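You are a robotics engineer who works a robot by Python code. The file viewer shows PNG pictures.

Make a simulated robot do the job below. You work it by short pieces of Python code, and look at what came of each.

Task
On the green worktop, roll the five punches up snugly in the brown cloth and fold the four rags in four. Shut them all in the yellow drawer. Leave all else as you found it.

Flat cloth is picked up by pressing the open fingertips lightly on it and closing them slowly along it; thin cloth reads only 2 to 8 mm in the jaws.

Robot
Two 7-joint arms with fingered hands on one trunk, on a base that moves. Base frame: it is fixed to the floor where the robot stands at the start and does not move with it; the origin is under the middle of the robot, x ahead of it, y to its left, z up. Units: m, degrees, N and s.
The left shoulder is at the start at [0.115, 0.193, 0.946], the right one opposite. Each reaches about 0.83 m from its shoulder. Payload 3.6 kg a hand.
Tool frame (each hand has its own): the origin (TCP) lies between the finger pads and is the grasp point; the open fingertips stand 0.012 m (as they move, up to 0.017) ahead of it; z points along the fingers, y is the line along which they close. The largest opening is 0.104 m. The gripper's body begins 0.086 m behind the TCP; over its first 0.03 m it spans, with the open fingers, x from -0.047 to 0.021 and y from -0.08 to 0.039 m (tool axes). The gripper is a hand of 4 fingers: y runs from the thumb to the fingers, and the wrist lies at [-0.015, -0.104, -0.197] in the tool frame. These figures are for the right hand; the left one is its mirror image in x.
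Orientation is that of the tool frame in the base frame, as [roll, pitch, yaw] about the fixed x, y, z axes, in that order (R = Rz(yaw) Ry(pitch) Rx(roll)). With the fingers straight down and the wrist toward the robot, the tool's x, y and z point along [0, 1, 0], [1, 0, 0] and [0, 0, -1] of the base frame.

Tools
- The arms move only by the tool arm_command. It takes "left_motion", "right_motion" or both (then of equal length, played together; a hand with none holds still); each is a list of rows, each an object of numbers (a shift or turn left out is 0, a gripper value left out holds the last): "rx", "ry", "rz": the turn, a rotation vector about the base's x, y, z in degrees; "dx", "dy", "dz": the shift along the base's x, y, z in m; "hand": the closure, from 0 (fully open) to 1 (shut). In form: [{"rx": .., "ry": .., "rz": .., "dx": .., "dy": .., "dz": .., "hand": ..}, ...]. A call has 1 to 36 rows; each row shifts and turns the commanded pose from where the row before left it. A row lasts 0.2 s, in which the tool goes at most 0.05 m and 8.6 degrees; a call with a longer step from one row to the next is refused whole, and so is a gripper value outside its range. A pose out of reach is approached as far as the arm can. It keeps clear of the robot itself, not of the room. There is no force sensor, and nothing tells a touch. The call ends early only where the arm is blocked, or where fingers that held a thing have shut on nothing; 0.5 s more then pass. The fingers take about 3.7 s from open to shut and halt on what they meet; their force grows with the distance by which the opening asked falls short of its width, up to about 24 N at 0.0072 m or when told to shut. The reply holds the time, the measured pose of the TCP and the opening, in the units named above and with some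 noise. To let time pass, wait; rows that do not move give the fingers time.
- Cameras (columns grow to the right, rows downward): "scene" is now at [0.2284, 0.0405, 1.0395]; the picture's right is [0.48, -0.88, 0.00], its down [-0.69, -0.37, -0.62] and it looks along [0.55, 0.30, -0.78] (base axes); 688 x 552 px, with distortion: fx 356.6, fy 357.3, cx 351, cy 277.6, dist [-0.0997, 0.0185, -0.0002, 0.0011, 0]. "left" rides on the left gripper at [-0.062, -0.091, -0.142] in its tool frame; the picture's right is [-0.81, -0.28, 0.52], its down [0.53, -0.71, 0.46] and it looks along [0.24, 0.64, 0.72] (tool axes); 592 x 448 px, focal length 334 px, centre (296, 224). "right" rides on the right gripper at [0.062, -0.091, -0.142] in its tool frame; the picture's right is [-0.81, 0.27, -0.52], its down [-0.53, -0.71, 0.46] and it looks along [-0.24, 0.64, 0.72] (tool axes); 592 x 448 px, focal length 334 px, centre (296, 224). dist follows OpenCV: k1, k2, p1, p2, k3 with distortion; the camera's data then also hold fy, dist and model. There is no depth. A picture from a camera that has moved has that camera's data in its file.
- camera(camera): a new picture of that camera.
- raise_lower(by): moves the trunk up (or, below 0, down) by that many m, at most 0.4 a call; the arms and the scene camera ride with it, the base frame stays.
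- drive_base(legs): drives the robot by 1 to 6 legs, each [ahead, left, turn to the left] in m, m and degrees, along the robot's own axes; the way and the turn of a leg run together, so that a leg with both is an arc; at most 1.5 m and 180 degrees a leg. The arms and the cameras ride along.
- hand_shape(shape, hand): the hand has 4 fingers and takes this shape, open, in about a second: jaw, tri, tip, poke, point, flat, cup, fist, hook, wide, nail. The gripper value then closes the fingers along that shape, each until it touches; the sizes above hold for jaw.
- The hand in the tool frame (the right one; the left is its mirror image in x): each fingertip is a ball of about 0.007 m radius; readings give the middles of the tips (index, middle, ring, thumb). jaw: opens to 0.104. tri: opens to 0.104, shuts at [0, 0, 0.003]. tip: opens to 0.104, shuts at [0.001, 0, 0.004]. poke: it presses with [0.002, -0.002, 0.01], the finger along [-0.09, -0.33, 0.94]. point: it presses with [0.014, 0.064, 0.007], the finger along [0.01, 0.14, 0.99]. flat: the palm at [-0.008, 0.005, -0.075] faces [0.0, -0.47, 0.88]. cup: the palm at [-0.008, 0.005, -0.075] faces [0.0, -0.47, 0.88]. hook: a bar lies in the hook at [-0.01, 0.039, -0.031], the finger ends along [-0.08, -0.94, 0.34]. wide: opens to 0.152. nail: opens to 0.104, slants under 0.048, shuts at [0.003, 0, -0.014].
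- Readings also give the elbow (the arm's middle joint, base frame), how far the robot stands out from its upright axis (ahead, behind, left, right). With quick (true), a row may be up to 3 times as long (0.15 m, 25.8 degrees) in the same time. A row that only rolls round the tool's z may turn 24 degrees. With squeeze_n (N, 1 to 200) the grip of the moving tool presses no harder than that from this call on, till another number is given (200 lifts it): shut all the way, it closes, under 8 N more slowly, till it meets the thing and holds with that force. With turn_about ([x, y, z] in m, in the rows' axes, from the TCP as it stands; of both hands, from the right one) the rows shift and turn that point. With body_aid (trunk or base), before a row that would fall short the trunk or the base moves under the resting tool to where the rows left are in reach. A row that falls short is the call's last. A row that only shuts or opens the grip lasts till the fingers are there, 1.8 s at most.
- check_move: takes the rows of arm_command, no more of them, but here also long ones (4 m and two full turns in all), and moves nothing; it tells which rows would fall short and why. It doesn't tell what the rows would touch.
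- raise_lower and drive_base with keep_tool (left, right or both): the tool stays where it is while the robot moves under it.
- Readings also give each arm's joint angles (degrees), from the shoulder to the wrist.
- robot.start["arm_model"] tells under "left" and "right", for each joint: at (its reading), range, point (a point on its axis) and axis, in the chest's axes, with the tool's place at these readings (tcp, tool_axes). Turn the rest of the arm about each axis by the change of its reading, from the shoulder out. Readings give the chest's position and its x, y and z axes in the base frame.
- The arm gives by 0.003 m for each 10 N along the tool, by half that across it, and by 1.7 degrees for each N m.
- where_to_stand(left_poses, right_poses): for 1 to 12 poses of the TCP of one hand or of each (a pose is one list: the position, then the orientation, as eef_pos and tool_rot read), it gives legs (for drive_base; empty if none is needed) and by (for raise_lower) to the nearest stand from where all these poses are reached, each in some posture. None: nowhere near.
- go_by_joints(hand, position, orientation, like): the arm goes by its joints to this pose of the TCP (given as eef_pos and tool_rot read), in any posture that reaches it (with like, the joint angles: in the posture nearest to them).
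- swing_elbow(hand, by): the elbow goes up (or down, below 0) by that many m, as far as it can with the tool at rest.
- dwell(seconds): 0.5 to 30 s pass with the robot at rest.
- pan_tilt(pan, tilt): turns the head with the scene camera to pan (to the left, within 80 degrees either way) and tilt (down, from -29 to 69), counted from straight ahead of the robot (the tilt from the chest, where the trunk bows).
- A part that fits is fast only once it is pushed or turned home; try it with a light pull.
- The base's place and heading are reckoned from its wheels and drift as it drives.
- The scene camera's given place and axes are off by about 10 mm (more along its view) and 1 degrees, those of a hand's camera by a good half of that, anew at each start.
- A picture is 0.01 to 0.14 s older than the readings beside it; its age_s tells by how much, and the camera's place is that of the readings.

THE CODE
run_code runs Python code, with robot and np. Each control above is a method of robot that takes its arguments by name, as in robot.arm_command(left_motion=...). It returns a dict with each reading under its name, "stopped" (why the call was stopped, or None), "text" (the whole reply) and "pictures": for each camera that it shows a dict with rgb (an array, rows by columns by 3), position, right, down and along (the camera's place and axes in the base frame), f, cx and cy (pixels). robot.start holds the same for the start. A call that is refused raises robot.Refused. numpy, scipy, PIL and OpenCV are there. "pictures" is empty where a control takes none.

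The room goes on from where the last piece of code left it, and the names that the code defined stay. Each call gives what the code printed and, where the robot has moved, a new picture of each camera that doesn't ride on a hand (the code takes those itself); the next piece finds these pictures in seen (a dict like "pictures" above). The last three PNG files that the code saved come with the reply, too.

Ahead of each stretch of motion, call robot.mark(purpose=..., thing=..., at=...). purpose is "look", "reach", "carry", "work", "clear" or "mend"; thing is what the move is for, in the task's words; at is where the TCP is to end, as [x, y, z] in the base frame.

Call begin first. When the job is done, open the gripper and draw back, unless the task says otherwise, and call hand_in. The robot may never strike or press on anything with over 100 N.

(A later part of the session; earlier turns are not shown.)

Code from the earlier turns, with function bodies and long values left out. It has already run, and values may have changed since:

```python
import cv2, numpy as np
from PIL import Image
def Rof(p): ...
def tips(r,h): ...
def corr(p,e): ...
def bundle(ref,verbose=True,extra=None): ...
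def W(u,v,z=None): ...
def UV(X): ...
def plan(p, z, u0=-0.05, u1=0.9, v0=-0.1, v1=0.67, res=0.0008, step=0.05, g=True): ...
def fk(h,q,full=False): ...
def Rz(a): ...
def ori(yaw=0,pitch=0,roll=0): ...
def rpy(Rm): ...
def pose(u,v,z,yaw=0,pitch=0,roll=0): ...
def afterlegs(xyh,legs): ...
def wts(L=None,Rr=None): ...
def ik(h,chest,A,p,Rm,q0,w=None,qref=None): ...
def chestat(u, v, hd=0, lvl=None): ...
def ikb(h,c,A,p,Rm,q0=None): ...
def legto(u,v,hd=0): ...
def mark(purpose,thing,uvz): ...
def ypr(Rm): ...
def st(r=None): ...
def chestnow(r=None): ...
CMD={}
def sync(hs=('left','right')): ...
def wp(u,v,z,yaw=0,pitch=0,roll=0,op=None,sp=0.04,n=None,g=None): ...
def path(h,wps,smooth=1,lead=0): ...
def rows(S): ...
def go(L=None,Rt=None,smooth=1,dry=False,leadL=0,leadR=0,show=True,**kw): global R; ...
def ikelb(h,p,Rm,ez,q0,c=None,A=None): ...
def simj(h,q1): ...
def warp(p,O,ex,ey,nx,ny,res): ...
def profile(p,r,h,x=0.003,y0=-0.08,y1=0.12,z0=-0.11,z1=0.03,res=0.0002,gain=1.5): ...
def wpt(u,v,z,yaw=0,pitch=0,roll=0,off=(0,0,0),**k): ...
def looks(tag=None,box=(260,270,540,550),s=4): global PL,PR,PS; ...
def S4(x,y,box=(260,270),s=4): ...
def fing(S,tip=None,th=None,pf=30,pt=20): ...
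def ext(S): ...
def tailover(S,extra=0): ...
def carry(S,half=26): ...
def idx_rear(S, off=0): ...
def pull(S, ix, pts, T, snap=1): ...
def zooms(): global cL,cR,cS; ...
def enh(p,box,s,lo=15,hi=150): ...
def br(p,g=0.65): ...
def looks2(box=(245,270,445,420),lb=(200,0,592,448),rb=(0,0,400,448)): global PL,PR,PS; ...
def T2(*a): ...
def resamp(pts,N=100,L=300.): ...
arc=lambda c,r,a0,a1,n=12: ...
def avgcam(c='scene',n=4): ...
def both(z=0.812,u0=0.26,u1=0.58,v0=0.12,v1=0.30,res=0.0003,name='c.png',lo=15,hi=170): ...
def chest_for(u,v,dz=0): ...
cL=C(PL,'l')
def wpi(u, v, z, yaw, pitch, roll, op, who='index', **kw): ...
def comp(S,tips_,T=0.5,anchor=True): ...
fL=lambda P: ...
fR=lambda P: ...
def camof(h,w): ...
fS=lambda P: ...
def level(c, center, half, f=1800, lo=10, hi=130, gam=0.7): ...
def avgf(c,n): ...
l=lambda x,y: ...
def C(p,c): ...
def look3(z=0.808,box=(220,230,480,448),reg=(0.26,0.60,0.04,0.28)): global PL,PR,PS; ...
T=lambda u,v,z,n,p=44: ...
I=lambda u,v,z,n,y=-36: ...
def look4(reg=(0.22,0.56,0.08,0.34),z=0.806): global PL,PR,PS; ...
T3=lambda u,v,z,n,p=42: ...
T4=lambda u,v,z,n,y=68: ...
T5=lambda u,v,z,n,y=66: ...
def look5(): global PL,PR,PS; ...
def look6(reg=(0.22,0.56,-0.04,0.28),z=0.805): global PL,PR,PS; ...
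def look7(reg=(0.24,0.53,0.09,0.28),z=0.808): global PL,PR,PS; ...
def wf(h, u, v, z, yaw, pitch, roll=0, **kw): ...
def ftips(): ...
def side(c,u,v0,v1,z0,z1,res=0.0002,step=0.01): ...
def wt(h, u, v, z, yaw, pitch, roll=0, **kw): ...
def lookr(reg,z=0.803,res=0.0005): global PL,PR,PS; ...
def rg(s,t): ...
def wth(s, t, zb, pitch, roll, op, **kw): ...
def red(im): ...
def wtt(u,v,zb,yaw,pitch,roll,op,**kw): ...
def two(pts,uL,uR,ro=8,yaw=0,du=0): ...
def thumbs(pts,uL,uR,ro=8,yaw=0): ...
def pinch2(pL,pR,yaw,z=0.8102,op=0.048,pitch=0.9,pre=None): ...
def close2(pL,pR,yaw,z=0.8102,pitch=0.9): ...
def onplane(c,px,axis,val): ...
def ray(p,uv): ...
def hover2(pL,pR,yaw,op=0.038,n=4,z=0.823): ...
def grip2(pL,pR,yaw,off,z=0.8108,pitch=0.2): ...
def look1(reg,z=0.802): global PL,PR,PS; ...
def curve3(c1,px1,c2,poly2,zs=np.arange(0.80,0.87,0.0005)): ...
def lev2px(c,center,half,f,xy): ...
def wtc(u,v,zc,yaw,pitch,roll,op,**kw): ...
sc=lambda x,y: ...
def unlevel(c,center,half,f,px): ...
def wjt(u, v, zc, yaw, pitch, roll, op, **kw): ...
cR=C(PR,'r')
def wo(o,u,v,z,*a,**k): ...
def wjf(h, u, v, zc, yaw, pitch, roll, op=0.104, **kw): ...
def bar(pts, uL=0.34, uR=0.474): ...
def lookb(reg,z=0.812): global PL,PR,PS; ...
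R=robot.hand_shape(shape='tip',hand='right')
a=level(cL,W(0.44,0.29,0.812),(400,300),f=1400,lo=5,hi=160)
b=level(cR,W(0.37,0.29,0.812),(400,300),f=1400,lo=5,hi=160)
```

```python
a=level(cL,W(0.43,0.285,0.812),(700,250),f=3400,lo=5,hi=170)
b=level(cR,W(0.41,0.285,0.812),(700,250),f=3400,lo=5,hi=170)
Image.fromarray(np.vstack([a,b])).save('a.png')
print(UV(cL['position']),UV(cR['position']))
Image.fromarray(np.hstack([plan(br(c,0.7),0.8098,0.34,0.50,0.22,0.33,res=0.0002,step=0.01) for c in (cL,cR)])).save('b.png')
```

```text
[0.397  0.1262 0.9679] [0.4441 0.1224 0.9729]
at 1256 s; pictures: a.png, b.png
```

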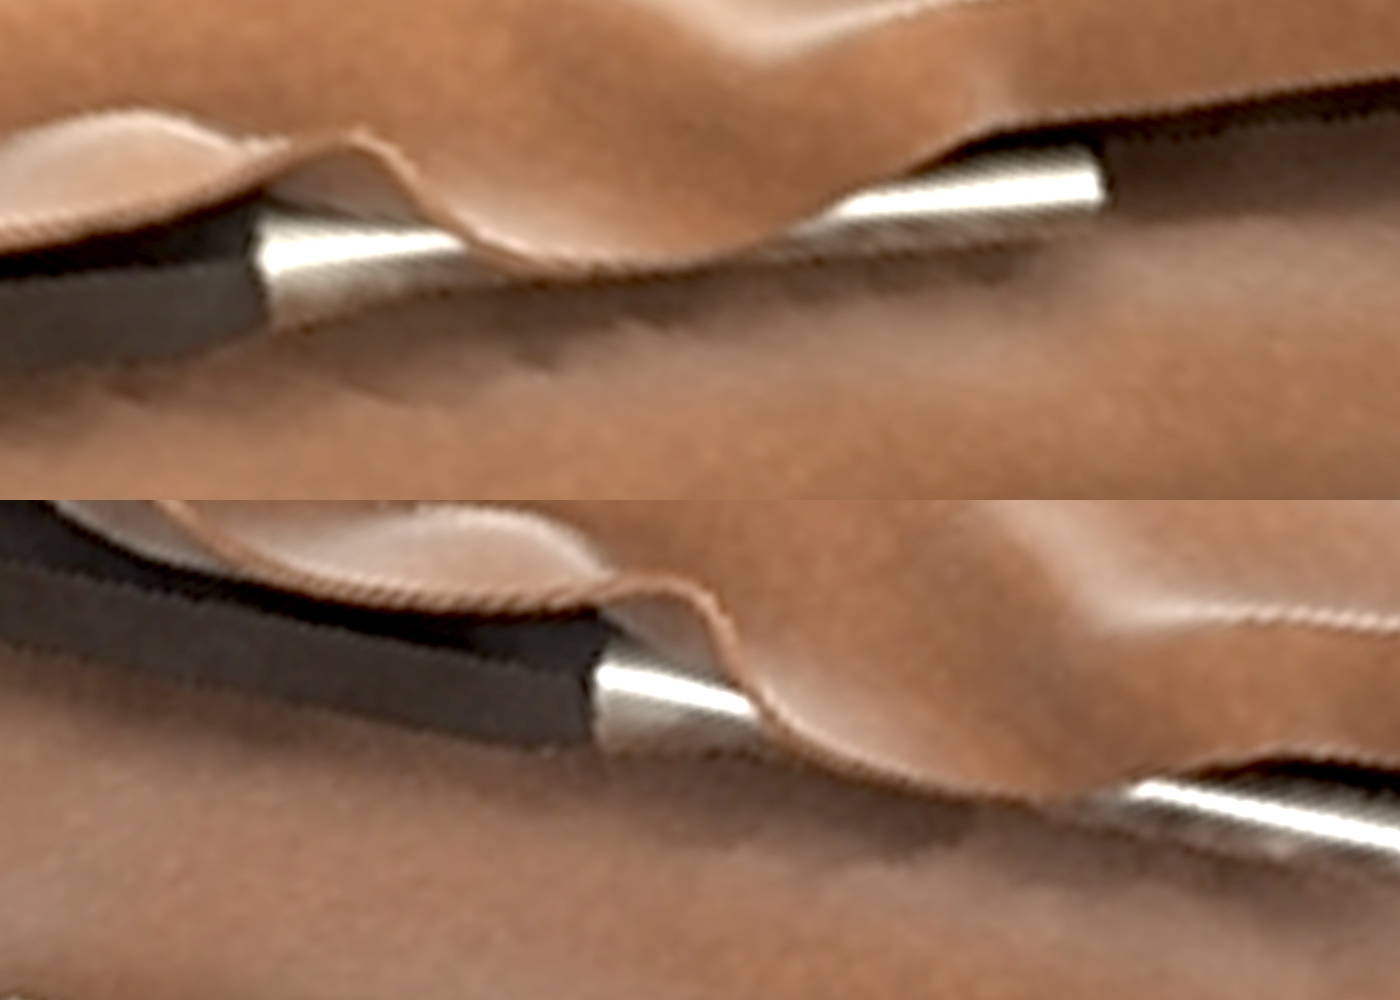

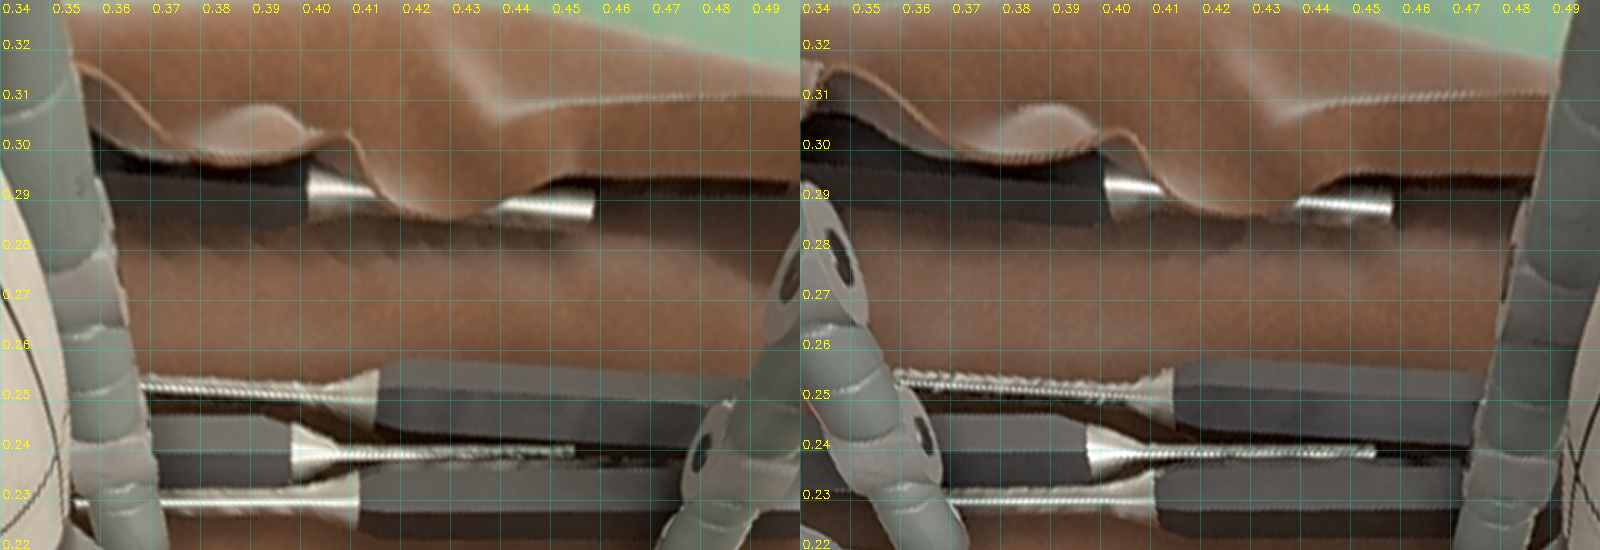

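```python
go(L=[wp(0.367,0.236,0.8152,0,-3,10,n=4),wp(0.367,0.2435,0.8152,0,-3,10,n=3)],Rt=[wp(0.479,0.231,0.8163,0,-3,-10,n=4),wp(0.479,0.2385,0.8163,0,-3,-10,n=3)],smooth=0)
ftips()
lookb((0.26,0.56,0.16,0.36))
Image.fromarray(np.hstack([plan(br(c,0.7),0.8098,0.34,0.50,0.23,0.34,res=0.0002,step=0.01) for c in (cL,cR)])).save('c.png')
```

```text
left uvz [0.3662 0.2429 0.816 ] ypr [ 0.3 -3.  10. ] open 0.0041 tip q [ 103.   26. -123.   93.   34.  -44.  107.] elb [0.11 0.05 1.19]
right uvz [0.4794 0.2392 0.8172] ypr [ -0.2  -3.  -10. ] open 0.0017 tip q [ 66.  34. -71.  96.  26. -61.  69.] elb [ 0.76 -0.03  1.05]
t 1257.4 base [ 0.4173 -0.2784] 0.3 chest [ 0.4149 -0.2509  1.249 ]
 err left [-0.8 -0.6  0.8] tips z [0.8049 0.8544 0.8593 0.8064]
 err right [0.4 0.7 0.9] tips z [0.8064 0.8557 0.8614 0.8071]
left [[0.3679, 0.2508, 0.8119], [0.349, 0.2408, 0.8614], [0.3314, 0.239, 0.8663], [0.3668, 0.2331, 0.8134]]
right [[0.4781, 0.2475, 0.8134], [0.4957, 0.2387, 0.8627], [0.5137, 0.2346, 0.8684], [0.4783, 0.2292, 0.8141]]
at 1257 s; pictures: scene, a.png, b.png, c.png
```

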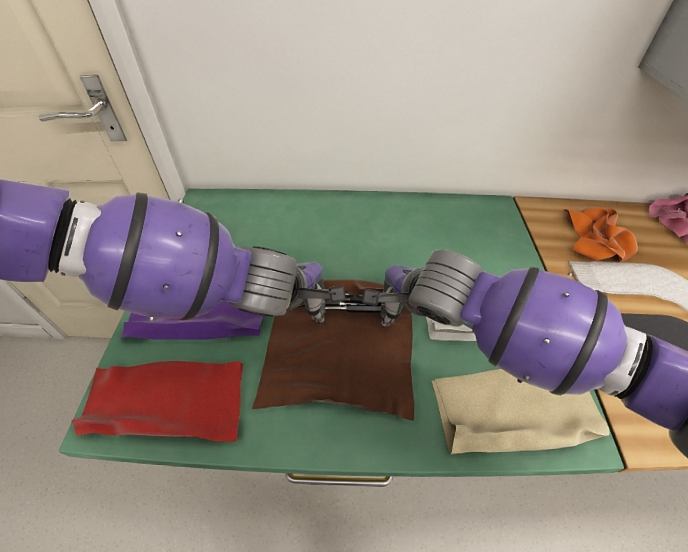

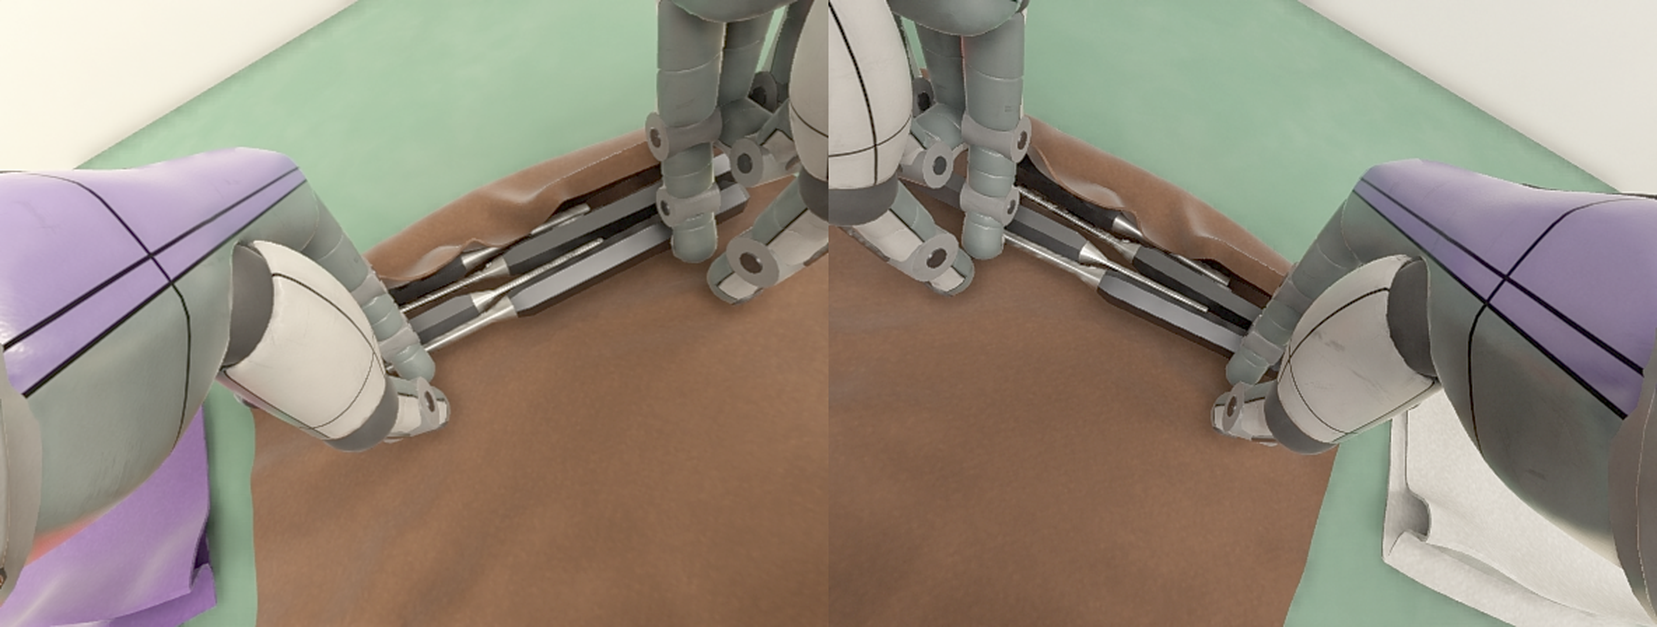

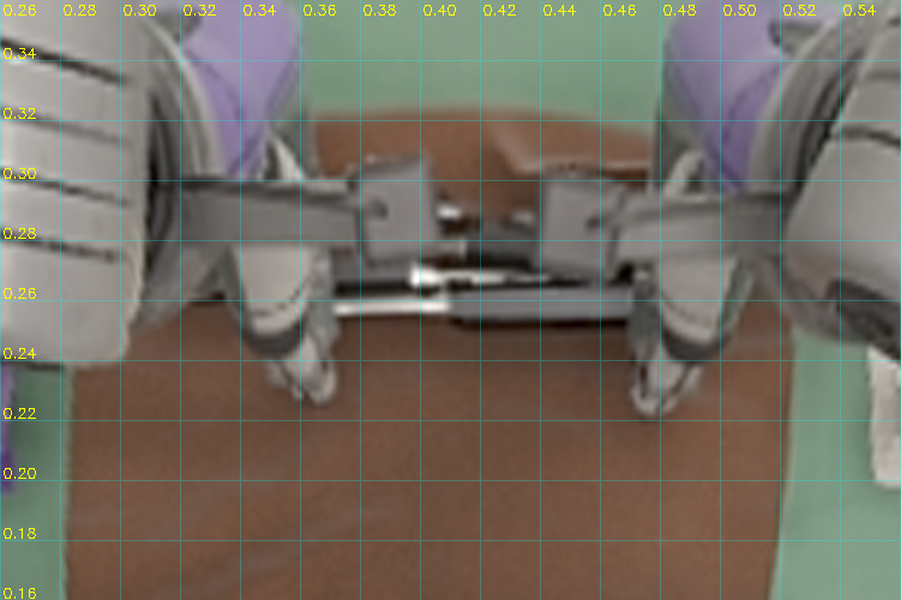

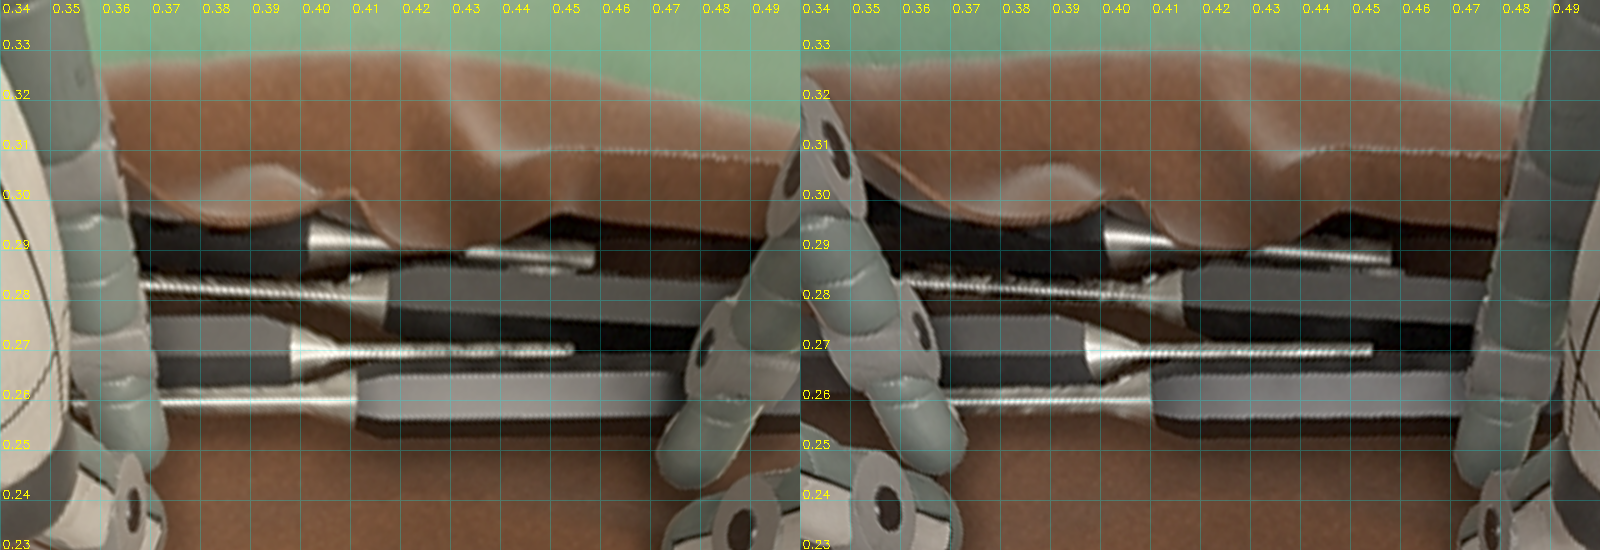

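```python
def wti(u,T_,I_,roll,n,o=(0,0,0)):
    # waypoint by thumb centre (v,z) and index centre (v,z), shape tip
    dv,dz=I_[0]-T_[0],I_[1]-T_[1]+0.0007
    op=np.hypot(dv,dz)-0.014;pit=np.degrees(np.arctan2(dz,dv))
    return wpi(u-o[0],T_[0]-o[1],T_[1]-o[2],0,pit,roll,op,who='thumb',n=n)
mark('work','brown cloth: draw the flap snug over the punches',(0.463,0.265,0.821))
go(L=[wti(0.365,(0.229,0.832),(0.250,0.834),10,3),wti(0.364,(0.237,0.832),(0.300,0.840),10,8),wti(0.364,(0.240,0.822),(0.342,0.832),10,7),wti(0.364,(0.240,0.8135),(0.342,0.8135),10,3),wti(0.364,(0.240,0.8135),(0.342,0.8135),10,1)],
   Rt=[wti(0.474,(0.225,0.833),(0.246,0.835),-10,3),wti(0.466,(0.233,0.833),(0.296,0.840),-11,8),wti(0.464,(0.2365,0.823),(0.338,0.832),-11,7),wti(0.464,(0.2365,0.8145),(0.338,0.8145),-11,3),wti(0.464,(0.2365,0.8145),(0.338,0.8145),-11,1)],squeeze_n=12)
ftips()
lookb((0.26,0.56,0.16,0.36))
Image.fromarray(np.hstack([plan(br(c,0.7),0.8098,0.34,0.50,0.23,0.34,res=0.0002,step=0.01) for c in (cL,cR)])).save('c.png')
```

```text
left uvz [0.3626 0.29   0.8177] ypr [0.2 0.4 9.9] open 0.0905 tip q [ 102.   22. -124.   83.   34.  -38.  105.] elb [0.12 0.06 1.18]
right uvz [0.4647 0.2876 0.8187] ypr [ -0.1   0.3 -11.1] open 0.0902 tip q [ 69.  28. -71.  85.  26. -55.  67.] elb [ 0.73 -0.01  1.06]
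t 1262.3 base [ 0.4173 -0.2785] 0.3 chest [ 0.4148 -0.2512  1.2496]
 err left [-0.7 -1.   0.4] tips z [0.8053 0.8559 0.8615 0.8075]
 err right [-0.   0.4  0.4] tips z [0.805  0.8604 0.8628 0.8071]
left [[0.364, 0.3361, 0.8123], [0.3456, 0.2853, 0.8629], [0.3277, 0.2825, 0.8685], [0.3634, 0.2393, 0.8145]]
right [[0.4624, 0.3229, 0.812], [0.4832, 0.2838, 0.8674], [0.5004, 0.2804, 0.8698], [0.4621, 0.2513, 0.8141]]
at 1263 s; pictures: scene, a.png, b.png, c.png
```

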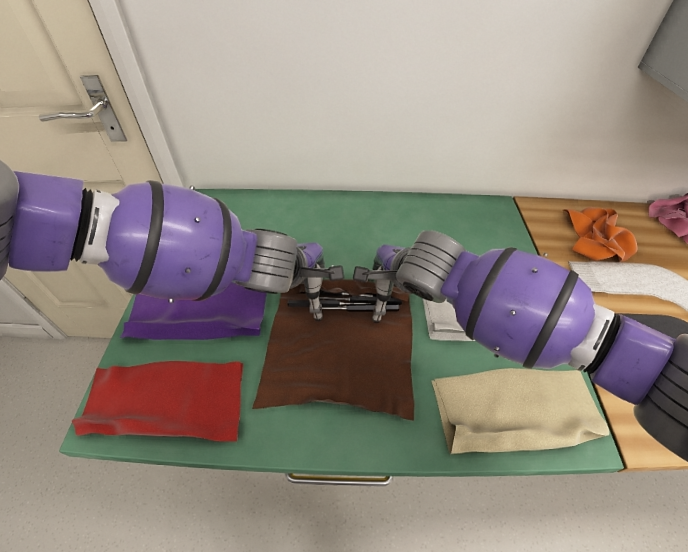

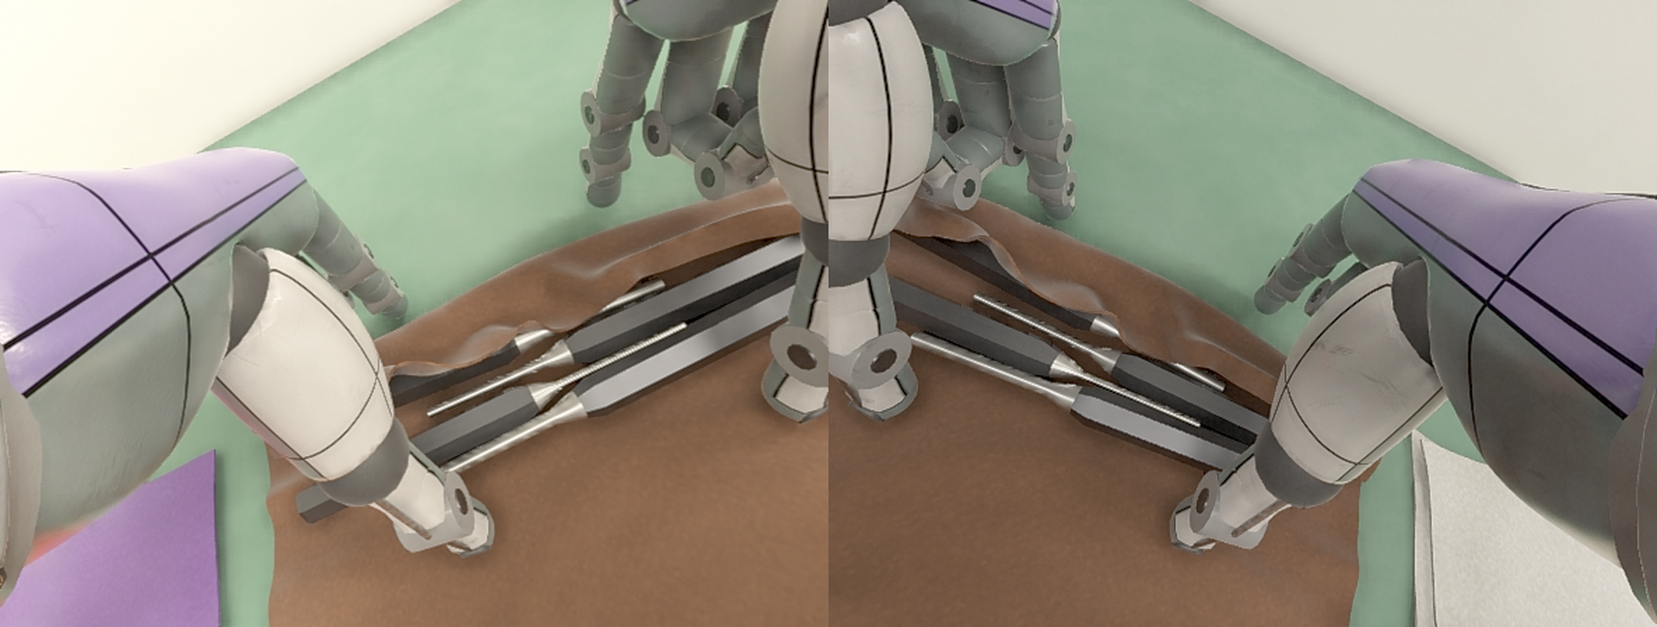

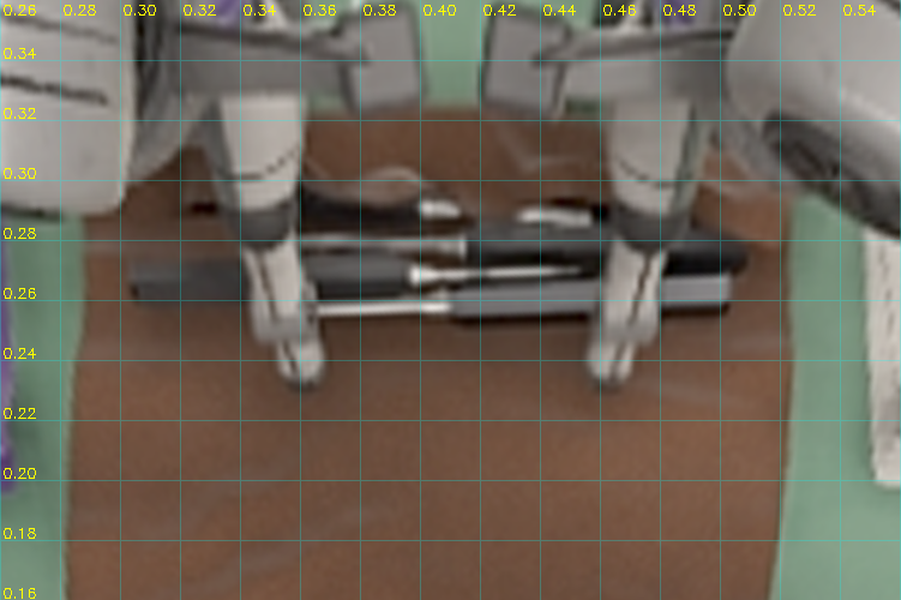

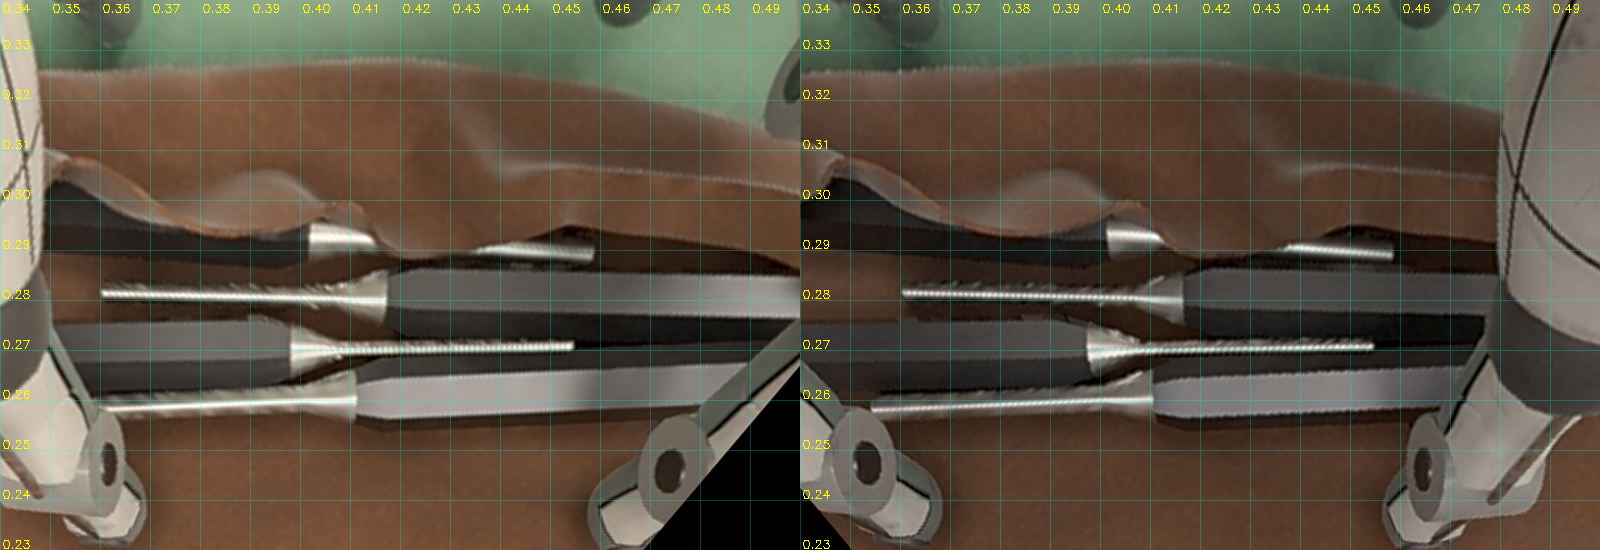

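```python
oL=(0,-0.0007,0.0003);oR=(0,0.0004,0.0004)
TL,TR=(0.2395,0.813),(0.2375,0.814)
go(L=[wti(0.364,TL,(0.329,0.814),10,4,oL),wti(0.364,TL,(0.318,0.8165),10,3,oL),wti(0.364,TL,(0.309,0.819),10,3,oL),wti(0.364,TL,(0.3023,0.8202),10,2,oL),wti(0.364,TL,(0.3023,0.8202),10,1,oL)],
   Rt=[wti(0.464,TR,(0.326,0.8150),-11,4,oR),wti(0.464,TR,(0.3195,0.8170),-11,3,oR),wti(0.464,TR,(0.314,0.819),-11,3,oR),wti(0.464,TR,(0.3105,0.8204),-11,2,oR),wti(0.464,TR,(0.3105,0.8204),-11,1,oR)],smooth=0,squeeze_n=12)
ftips()
lookb((0.26,0.56,0.16,0.36))
Image.fromarray(np.hstack([plan(br(c,0.7),0.8098,0.34,0.50,0.23,0.34,res=0.0002,step=0.01) for c in (cL,cR)])).save('c.png')
```

```text
left uvz [0.3621 0.2704 0.82  ] ypr [ 0.3  7.1 10. ] open 0.049 tip q [  98.   27. -120.   92.   17.  -47.  114.] elb [0.1  0.05 1.17]
right uvz [0.4649 0.2736 0.8209] ypr [ -0.2   5.4 -11.2] open 0.0606 tip q [ 65.  31. -70.  91.  16. -55.  72.] elb [ 0.74 -0.03  1.05]
t 1265.7 base [ 0.4173 -0.2785] 0.3 chest [ 0.4148 -0.2511  1.2495]
 err left [-1.3 -0.8 -0.1] tips z [0.8132 0.8573 0.8625 0.8068]
 err right [0.3 0.4 0.3] tips z [0.8135 0.8579 0.8624 0.8078]
left [[0.3631, 0.3029, 0.8202], [0.345, 0.2603, 0.8643], [0.3271, 0.2568, 0.8695], [0.363, 0.2389, 0.8138]]
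right [[0.4643, 0.3091, 0.8205], [0.4834, 0.2651, 0.8649], [0.4998, 0.2623, 0.8694], [0.4642, 0.2358, 0.8148]]
at 1266 s; pictures: scene, a.png, b.png, c.png
```

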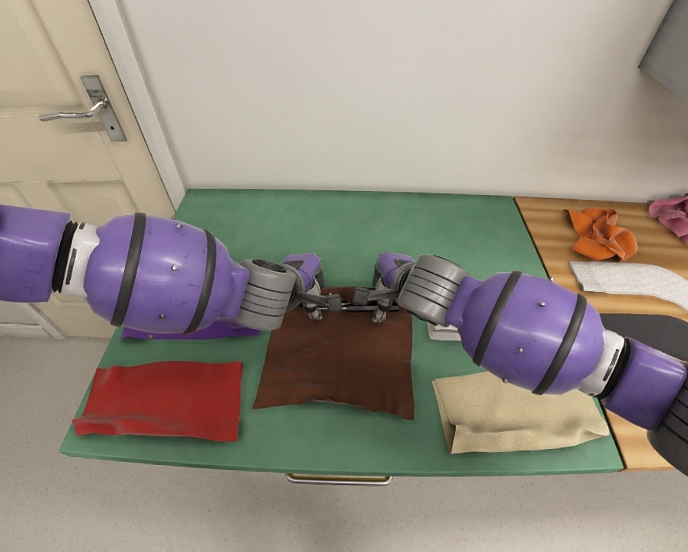

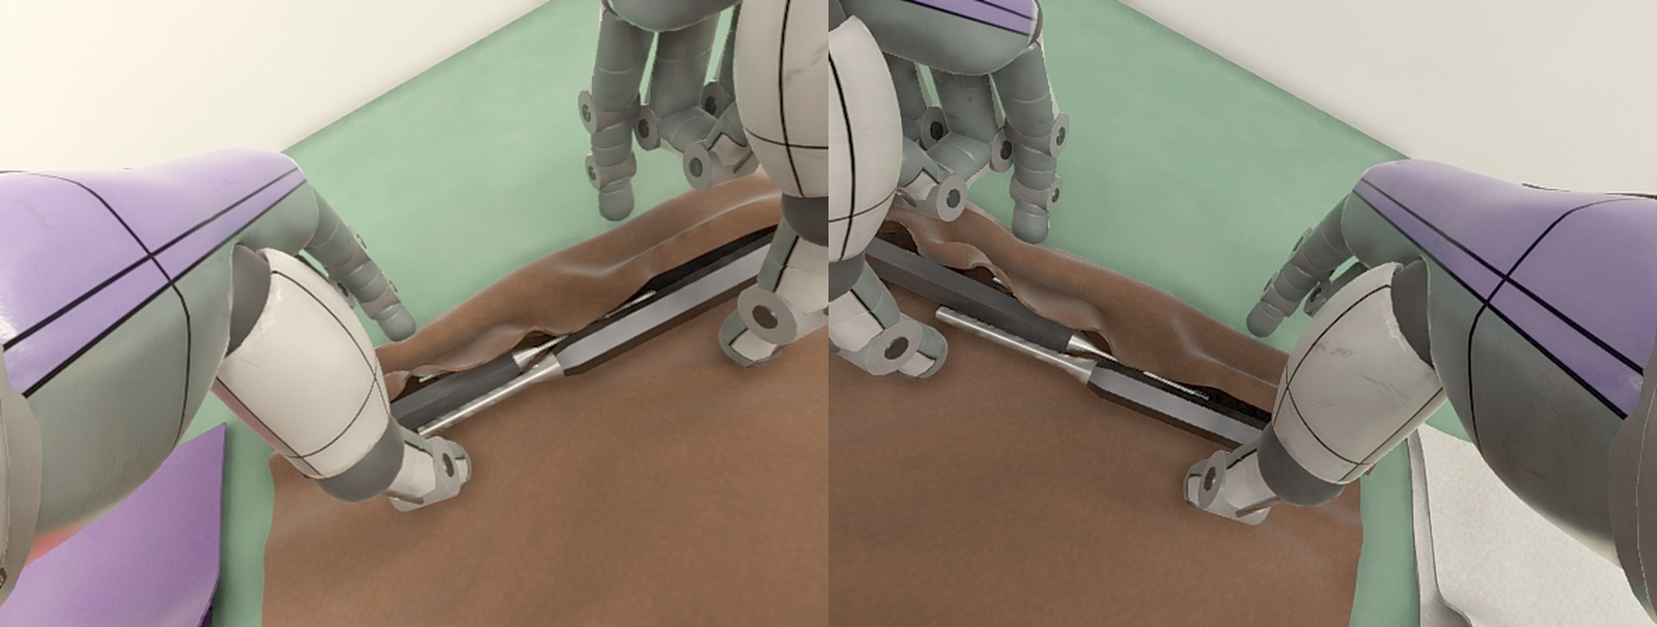

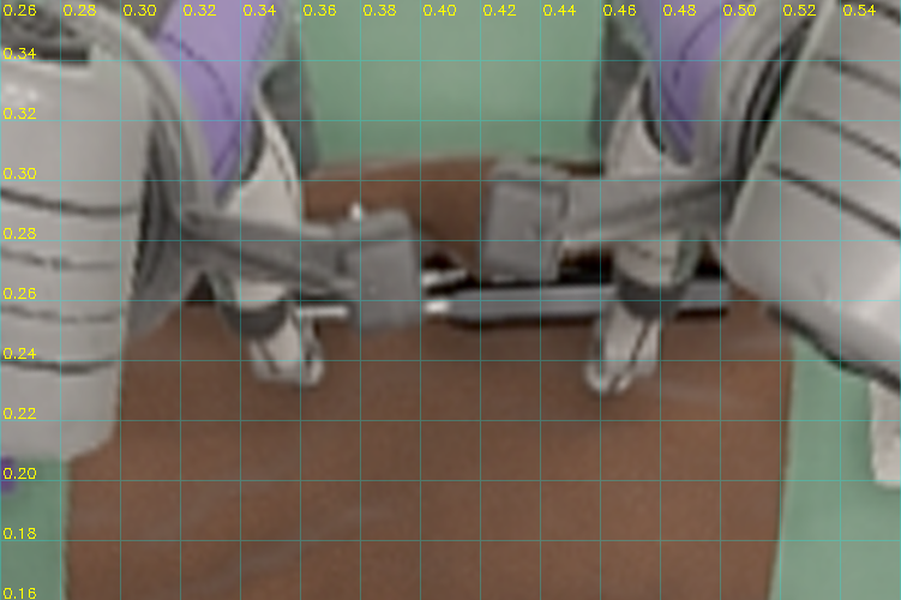

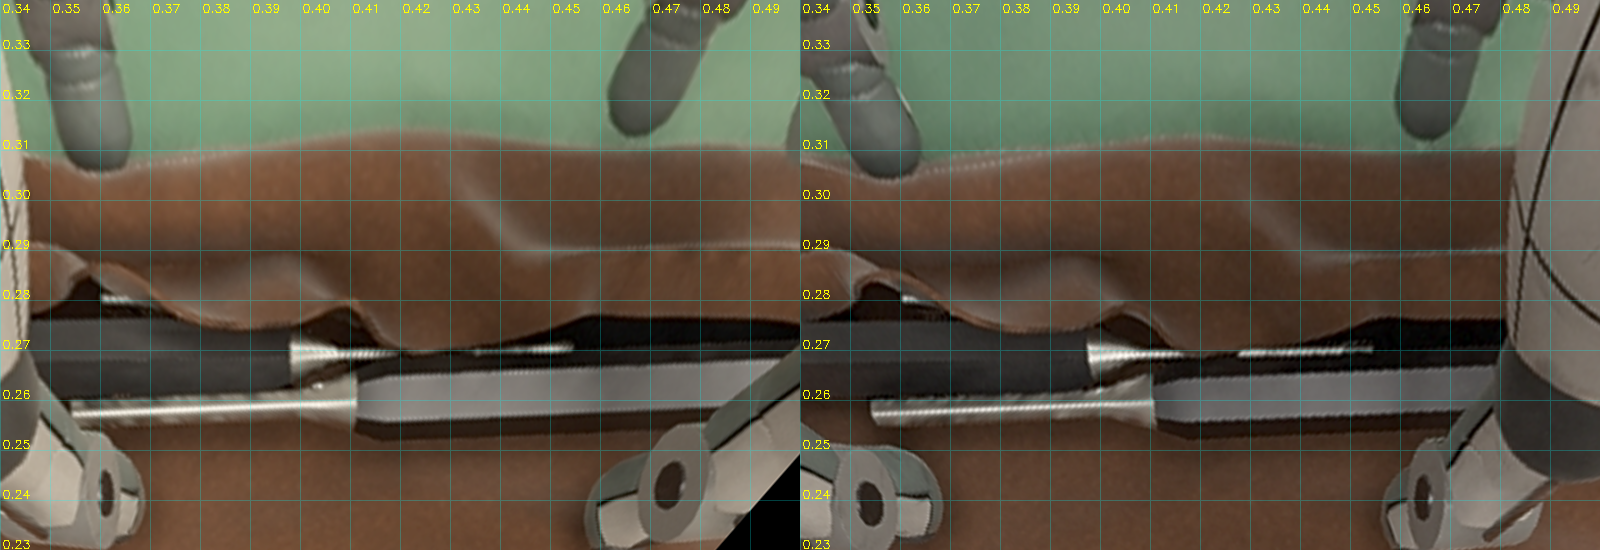

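```python
oL=(-0.001,-0.0007,0.0);oR=(0,0.0004,0.0004)
TL,TR=(0.2405,0.8125),(0.2378,0.8135)
go(L=[wti(0.364,TL,(0.2931,0.8208),10,3,oL),wti(0.364,TL,(0.2833,0.8213),10,3,oL),wti(0.364,TL,(0.277,0.8208),10,2,oL),wti(0.364,TL,(0.277,0.8208),10,1,oL)],
   Rt=[wti(0.464,TR,(0.3015,0.8212),-11,3,oR),wti(0.464,TR,(0.292,0.8218),-11,3,oR),wti(0.464,TR,(0.286,0.8212),-11,2,oR),wti(0.464,TR,(0.286,0.8212),-11,1,oR)],smooth=0,squeeze_n=12)
ftips()
lookb((0.26,0.56,0.16,0.36))
Image.fromarray(np.hstack([plan(br(c,0.7),0.8098,0.34,0.50,0.22,0.33,res=0.0002,step=0.01) for c in (cL,cR)])).save('c.png')
```

```text
left uvz [0.3629 0.2575 0.8208] ypr [ 0.1 13.5  9.9] open 0.0235 tip q [  95.   29. -120.   97.    5.  -54.  120.] elb [0.09 0.04 1.15]
right uvz [0.4647 0.2615 0.822 ] ypr [ -0.1   9.9 -11.2] open 0.0357 tip q [ 61.  32. -70.  96.   8. -55.  77.] elb [ 0.75 -0.04  1.04]
t 1268.0 base [ 0.4173 -0.2785] 0.3 chest [ 0.4148 -0.2515  1.2498]
 err left [-1.5 -1.2  0.5] tips z [0.8151 0.8568 0.8616 0.8058]
 err right [0.1 0.6 1.3] tips z [0.8162 0.8582 0.8625 0.8083]
left [[0.3634, 0.277, 0.8221], [0.3459, 0.2426, 0.8638], [0.328, 0.2386, 0.8686], [0.3634, 0.239, 0.8128]]
right [[0.4644, 0.2875, 0.8232], [0.4832, 0.2495, 0.8652], [0.4996, 0.2464, 0.8695], [0.4631, 0.2367, 0.8153]]
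at 1268 s; pictures: scene, a.png, b.png, c.png
```

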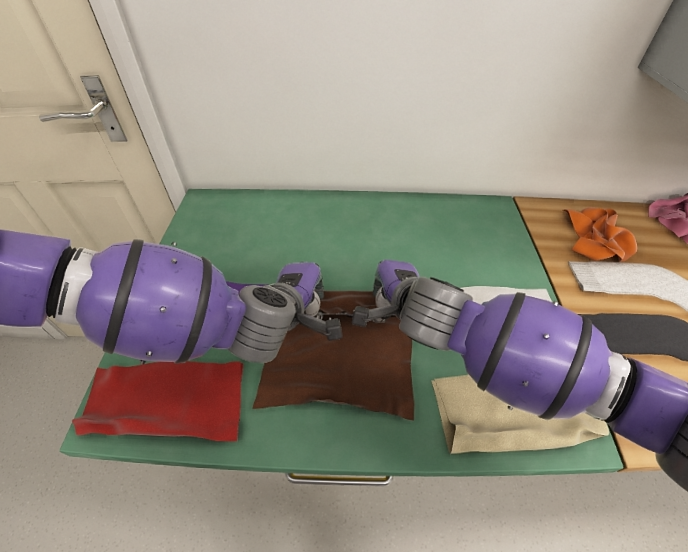

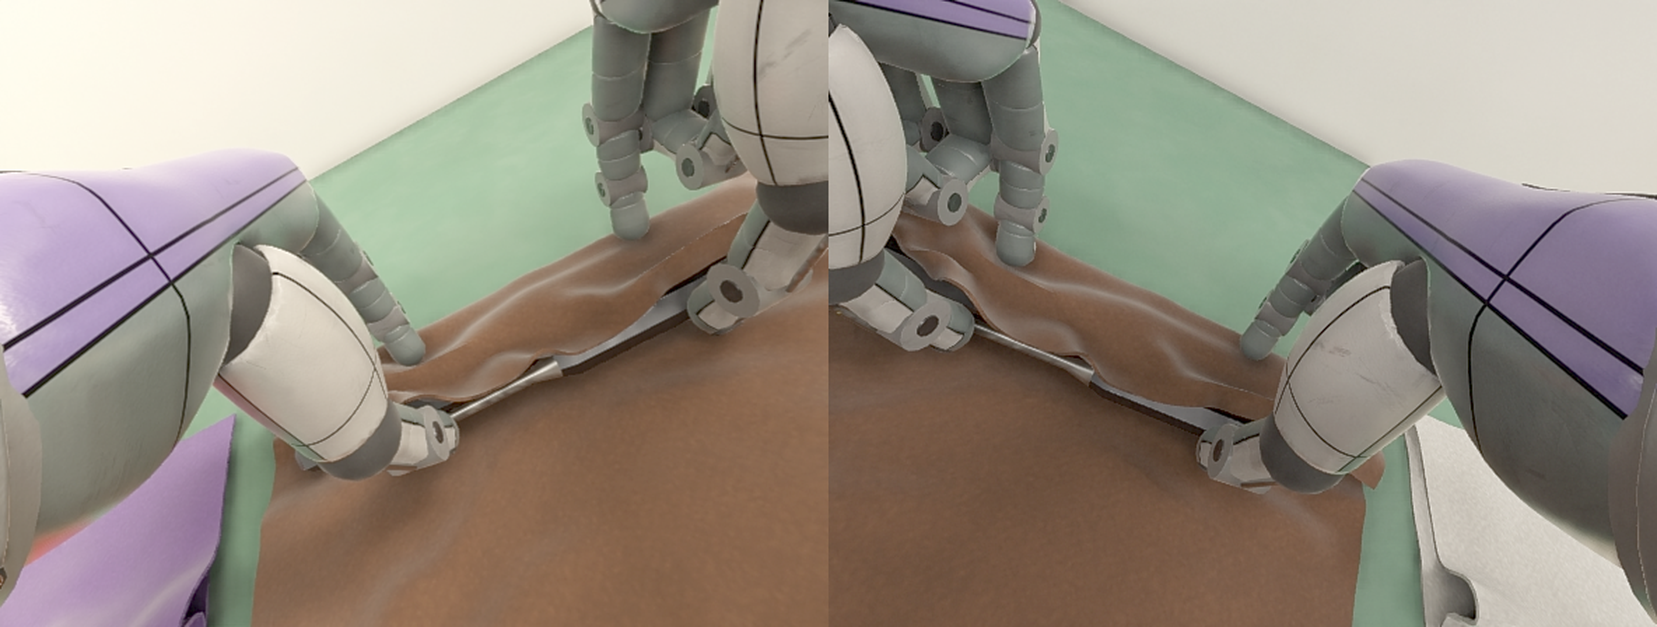

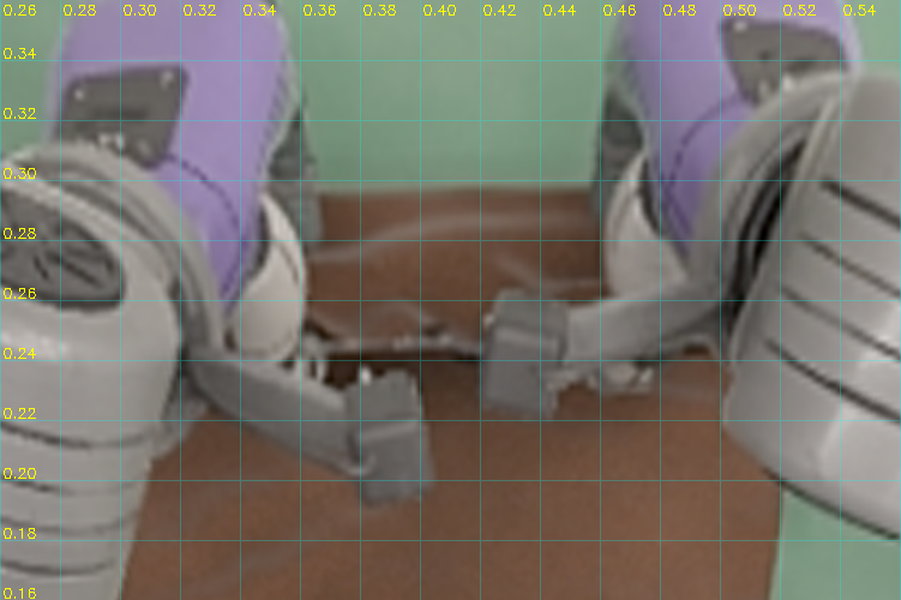

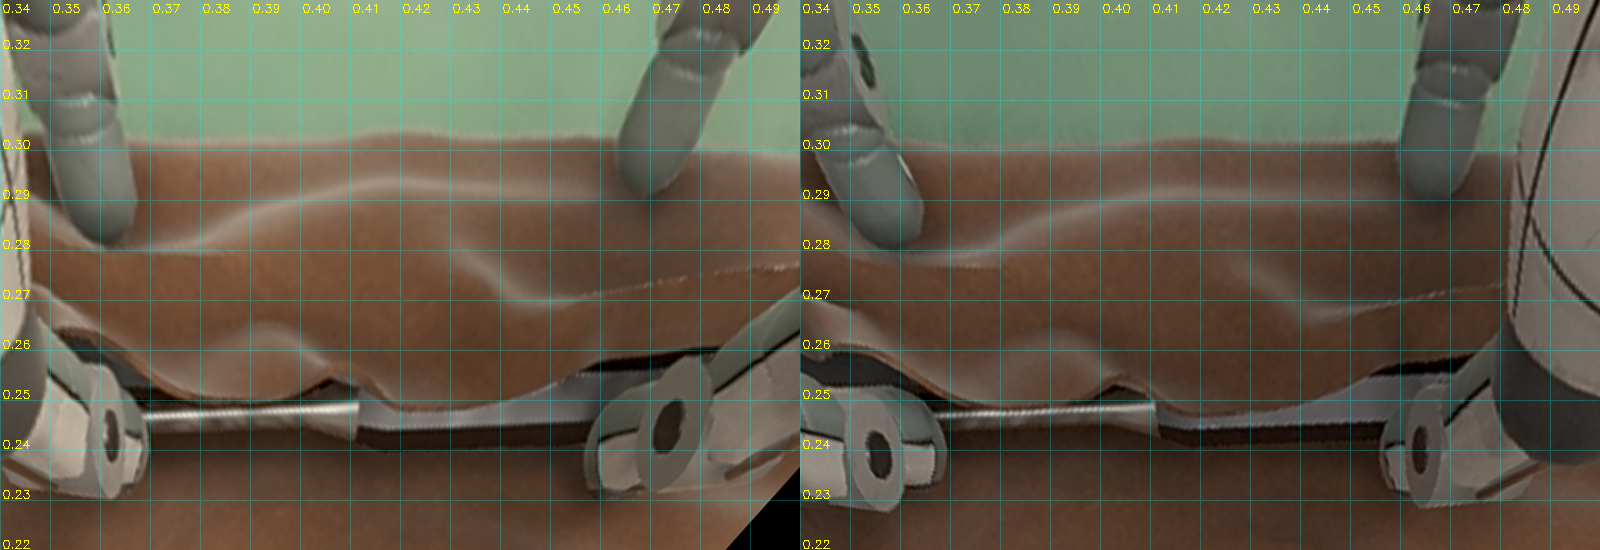

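```python
mark('reach','near hem of the brown cloth',(0.474,0.100,0.8106))
go(L=[wti(0.364,(0.236,0.826),(0.279,0.837),10,2),wp(0.345,0.18,0.848,0,5,9,op=0.032,n=4),wp(0.322,0.108,0.836,0,0.2,8,n=3),wp(0.322,0.1055,0.823,0,0.2,8,n=2),wp(0.322,0.1055,0.823,0,0.2,8,n=1)],
   Rt=[wti(0.464,(0.234,0.827),(0.286,0.837),-11,2),wp(0.47,0.18,0.848,0,4,-9,op=0.032,n=4),wp(0.474,0.103,0.836,0,0.2,-8,n=3),wp(0.474,0.100,0.823,0,0.2,-8,n=2),wp(0.474,0.100,0.823,0,0.2,-8,n=1)],squeeze_n=7)
ftips()
offs=[UV(R[h+'_eef_pos'])-UV(CMD[h][0]) for h in ('left','right')]
lookr((0.25,0.55,0.03,0.33),z=0.803,res=0.0004)
```

```text
left uvz [0.3212 0.1044 0.8236] ypr [ 0.1 -0.1  8.1] open 0.0316 tip q [  95.   43. -123.  125.   10.  -66.  116.] elb [ 0.03 -0.    1.16]
right uvz [0.4742 0.1009 0.8235] ypr [-0.1  0.5 -8.2] open 0.0333 tip q [ 52.  42. -74. 124.   5. -76.  83.] elb [ 0.79 -0.09  1.03]
t 1271.3 base [ 0.4173 -0.2785] 0.3 chest [ 0.4149 -0.251   1.2493]
 err left [-0.8 -1.1  0.6] tips z [0.8129 0.8624 0.8681 0.8132]
 err right [0.2 0.9 0.5] tips z [0.8128 0.8619 0.8676 0.8132]
left [[0.322, 0.127, 0.8199], [0.3057, 0.1, 0.8694], [0.2888, 0.0974, 0.8751], [0.3215, 0.081, 0.8202]]
right [[0.4734, 0.1244, 0.8198], [0.4903, 0.0962, 0.8689], [0.5065, 0.0938, 0.8746], [0.4732, 0.0767, 0.8202]]
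at 1271 s; pictures: scene, a.png, b.png, c.png
```

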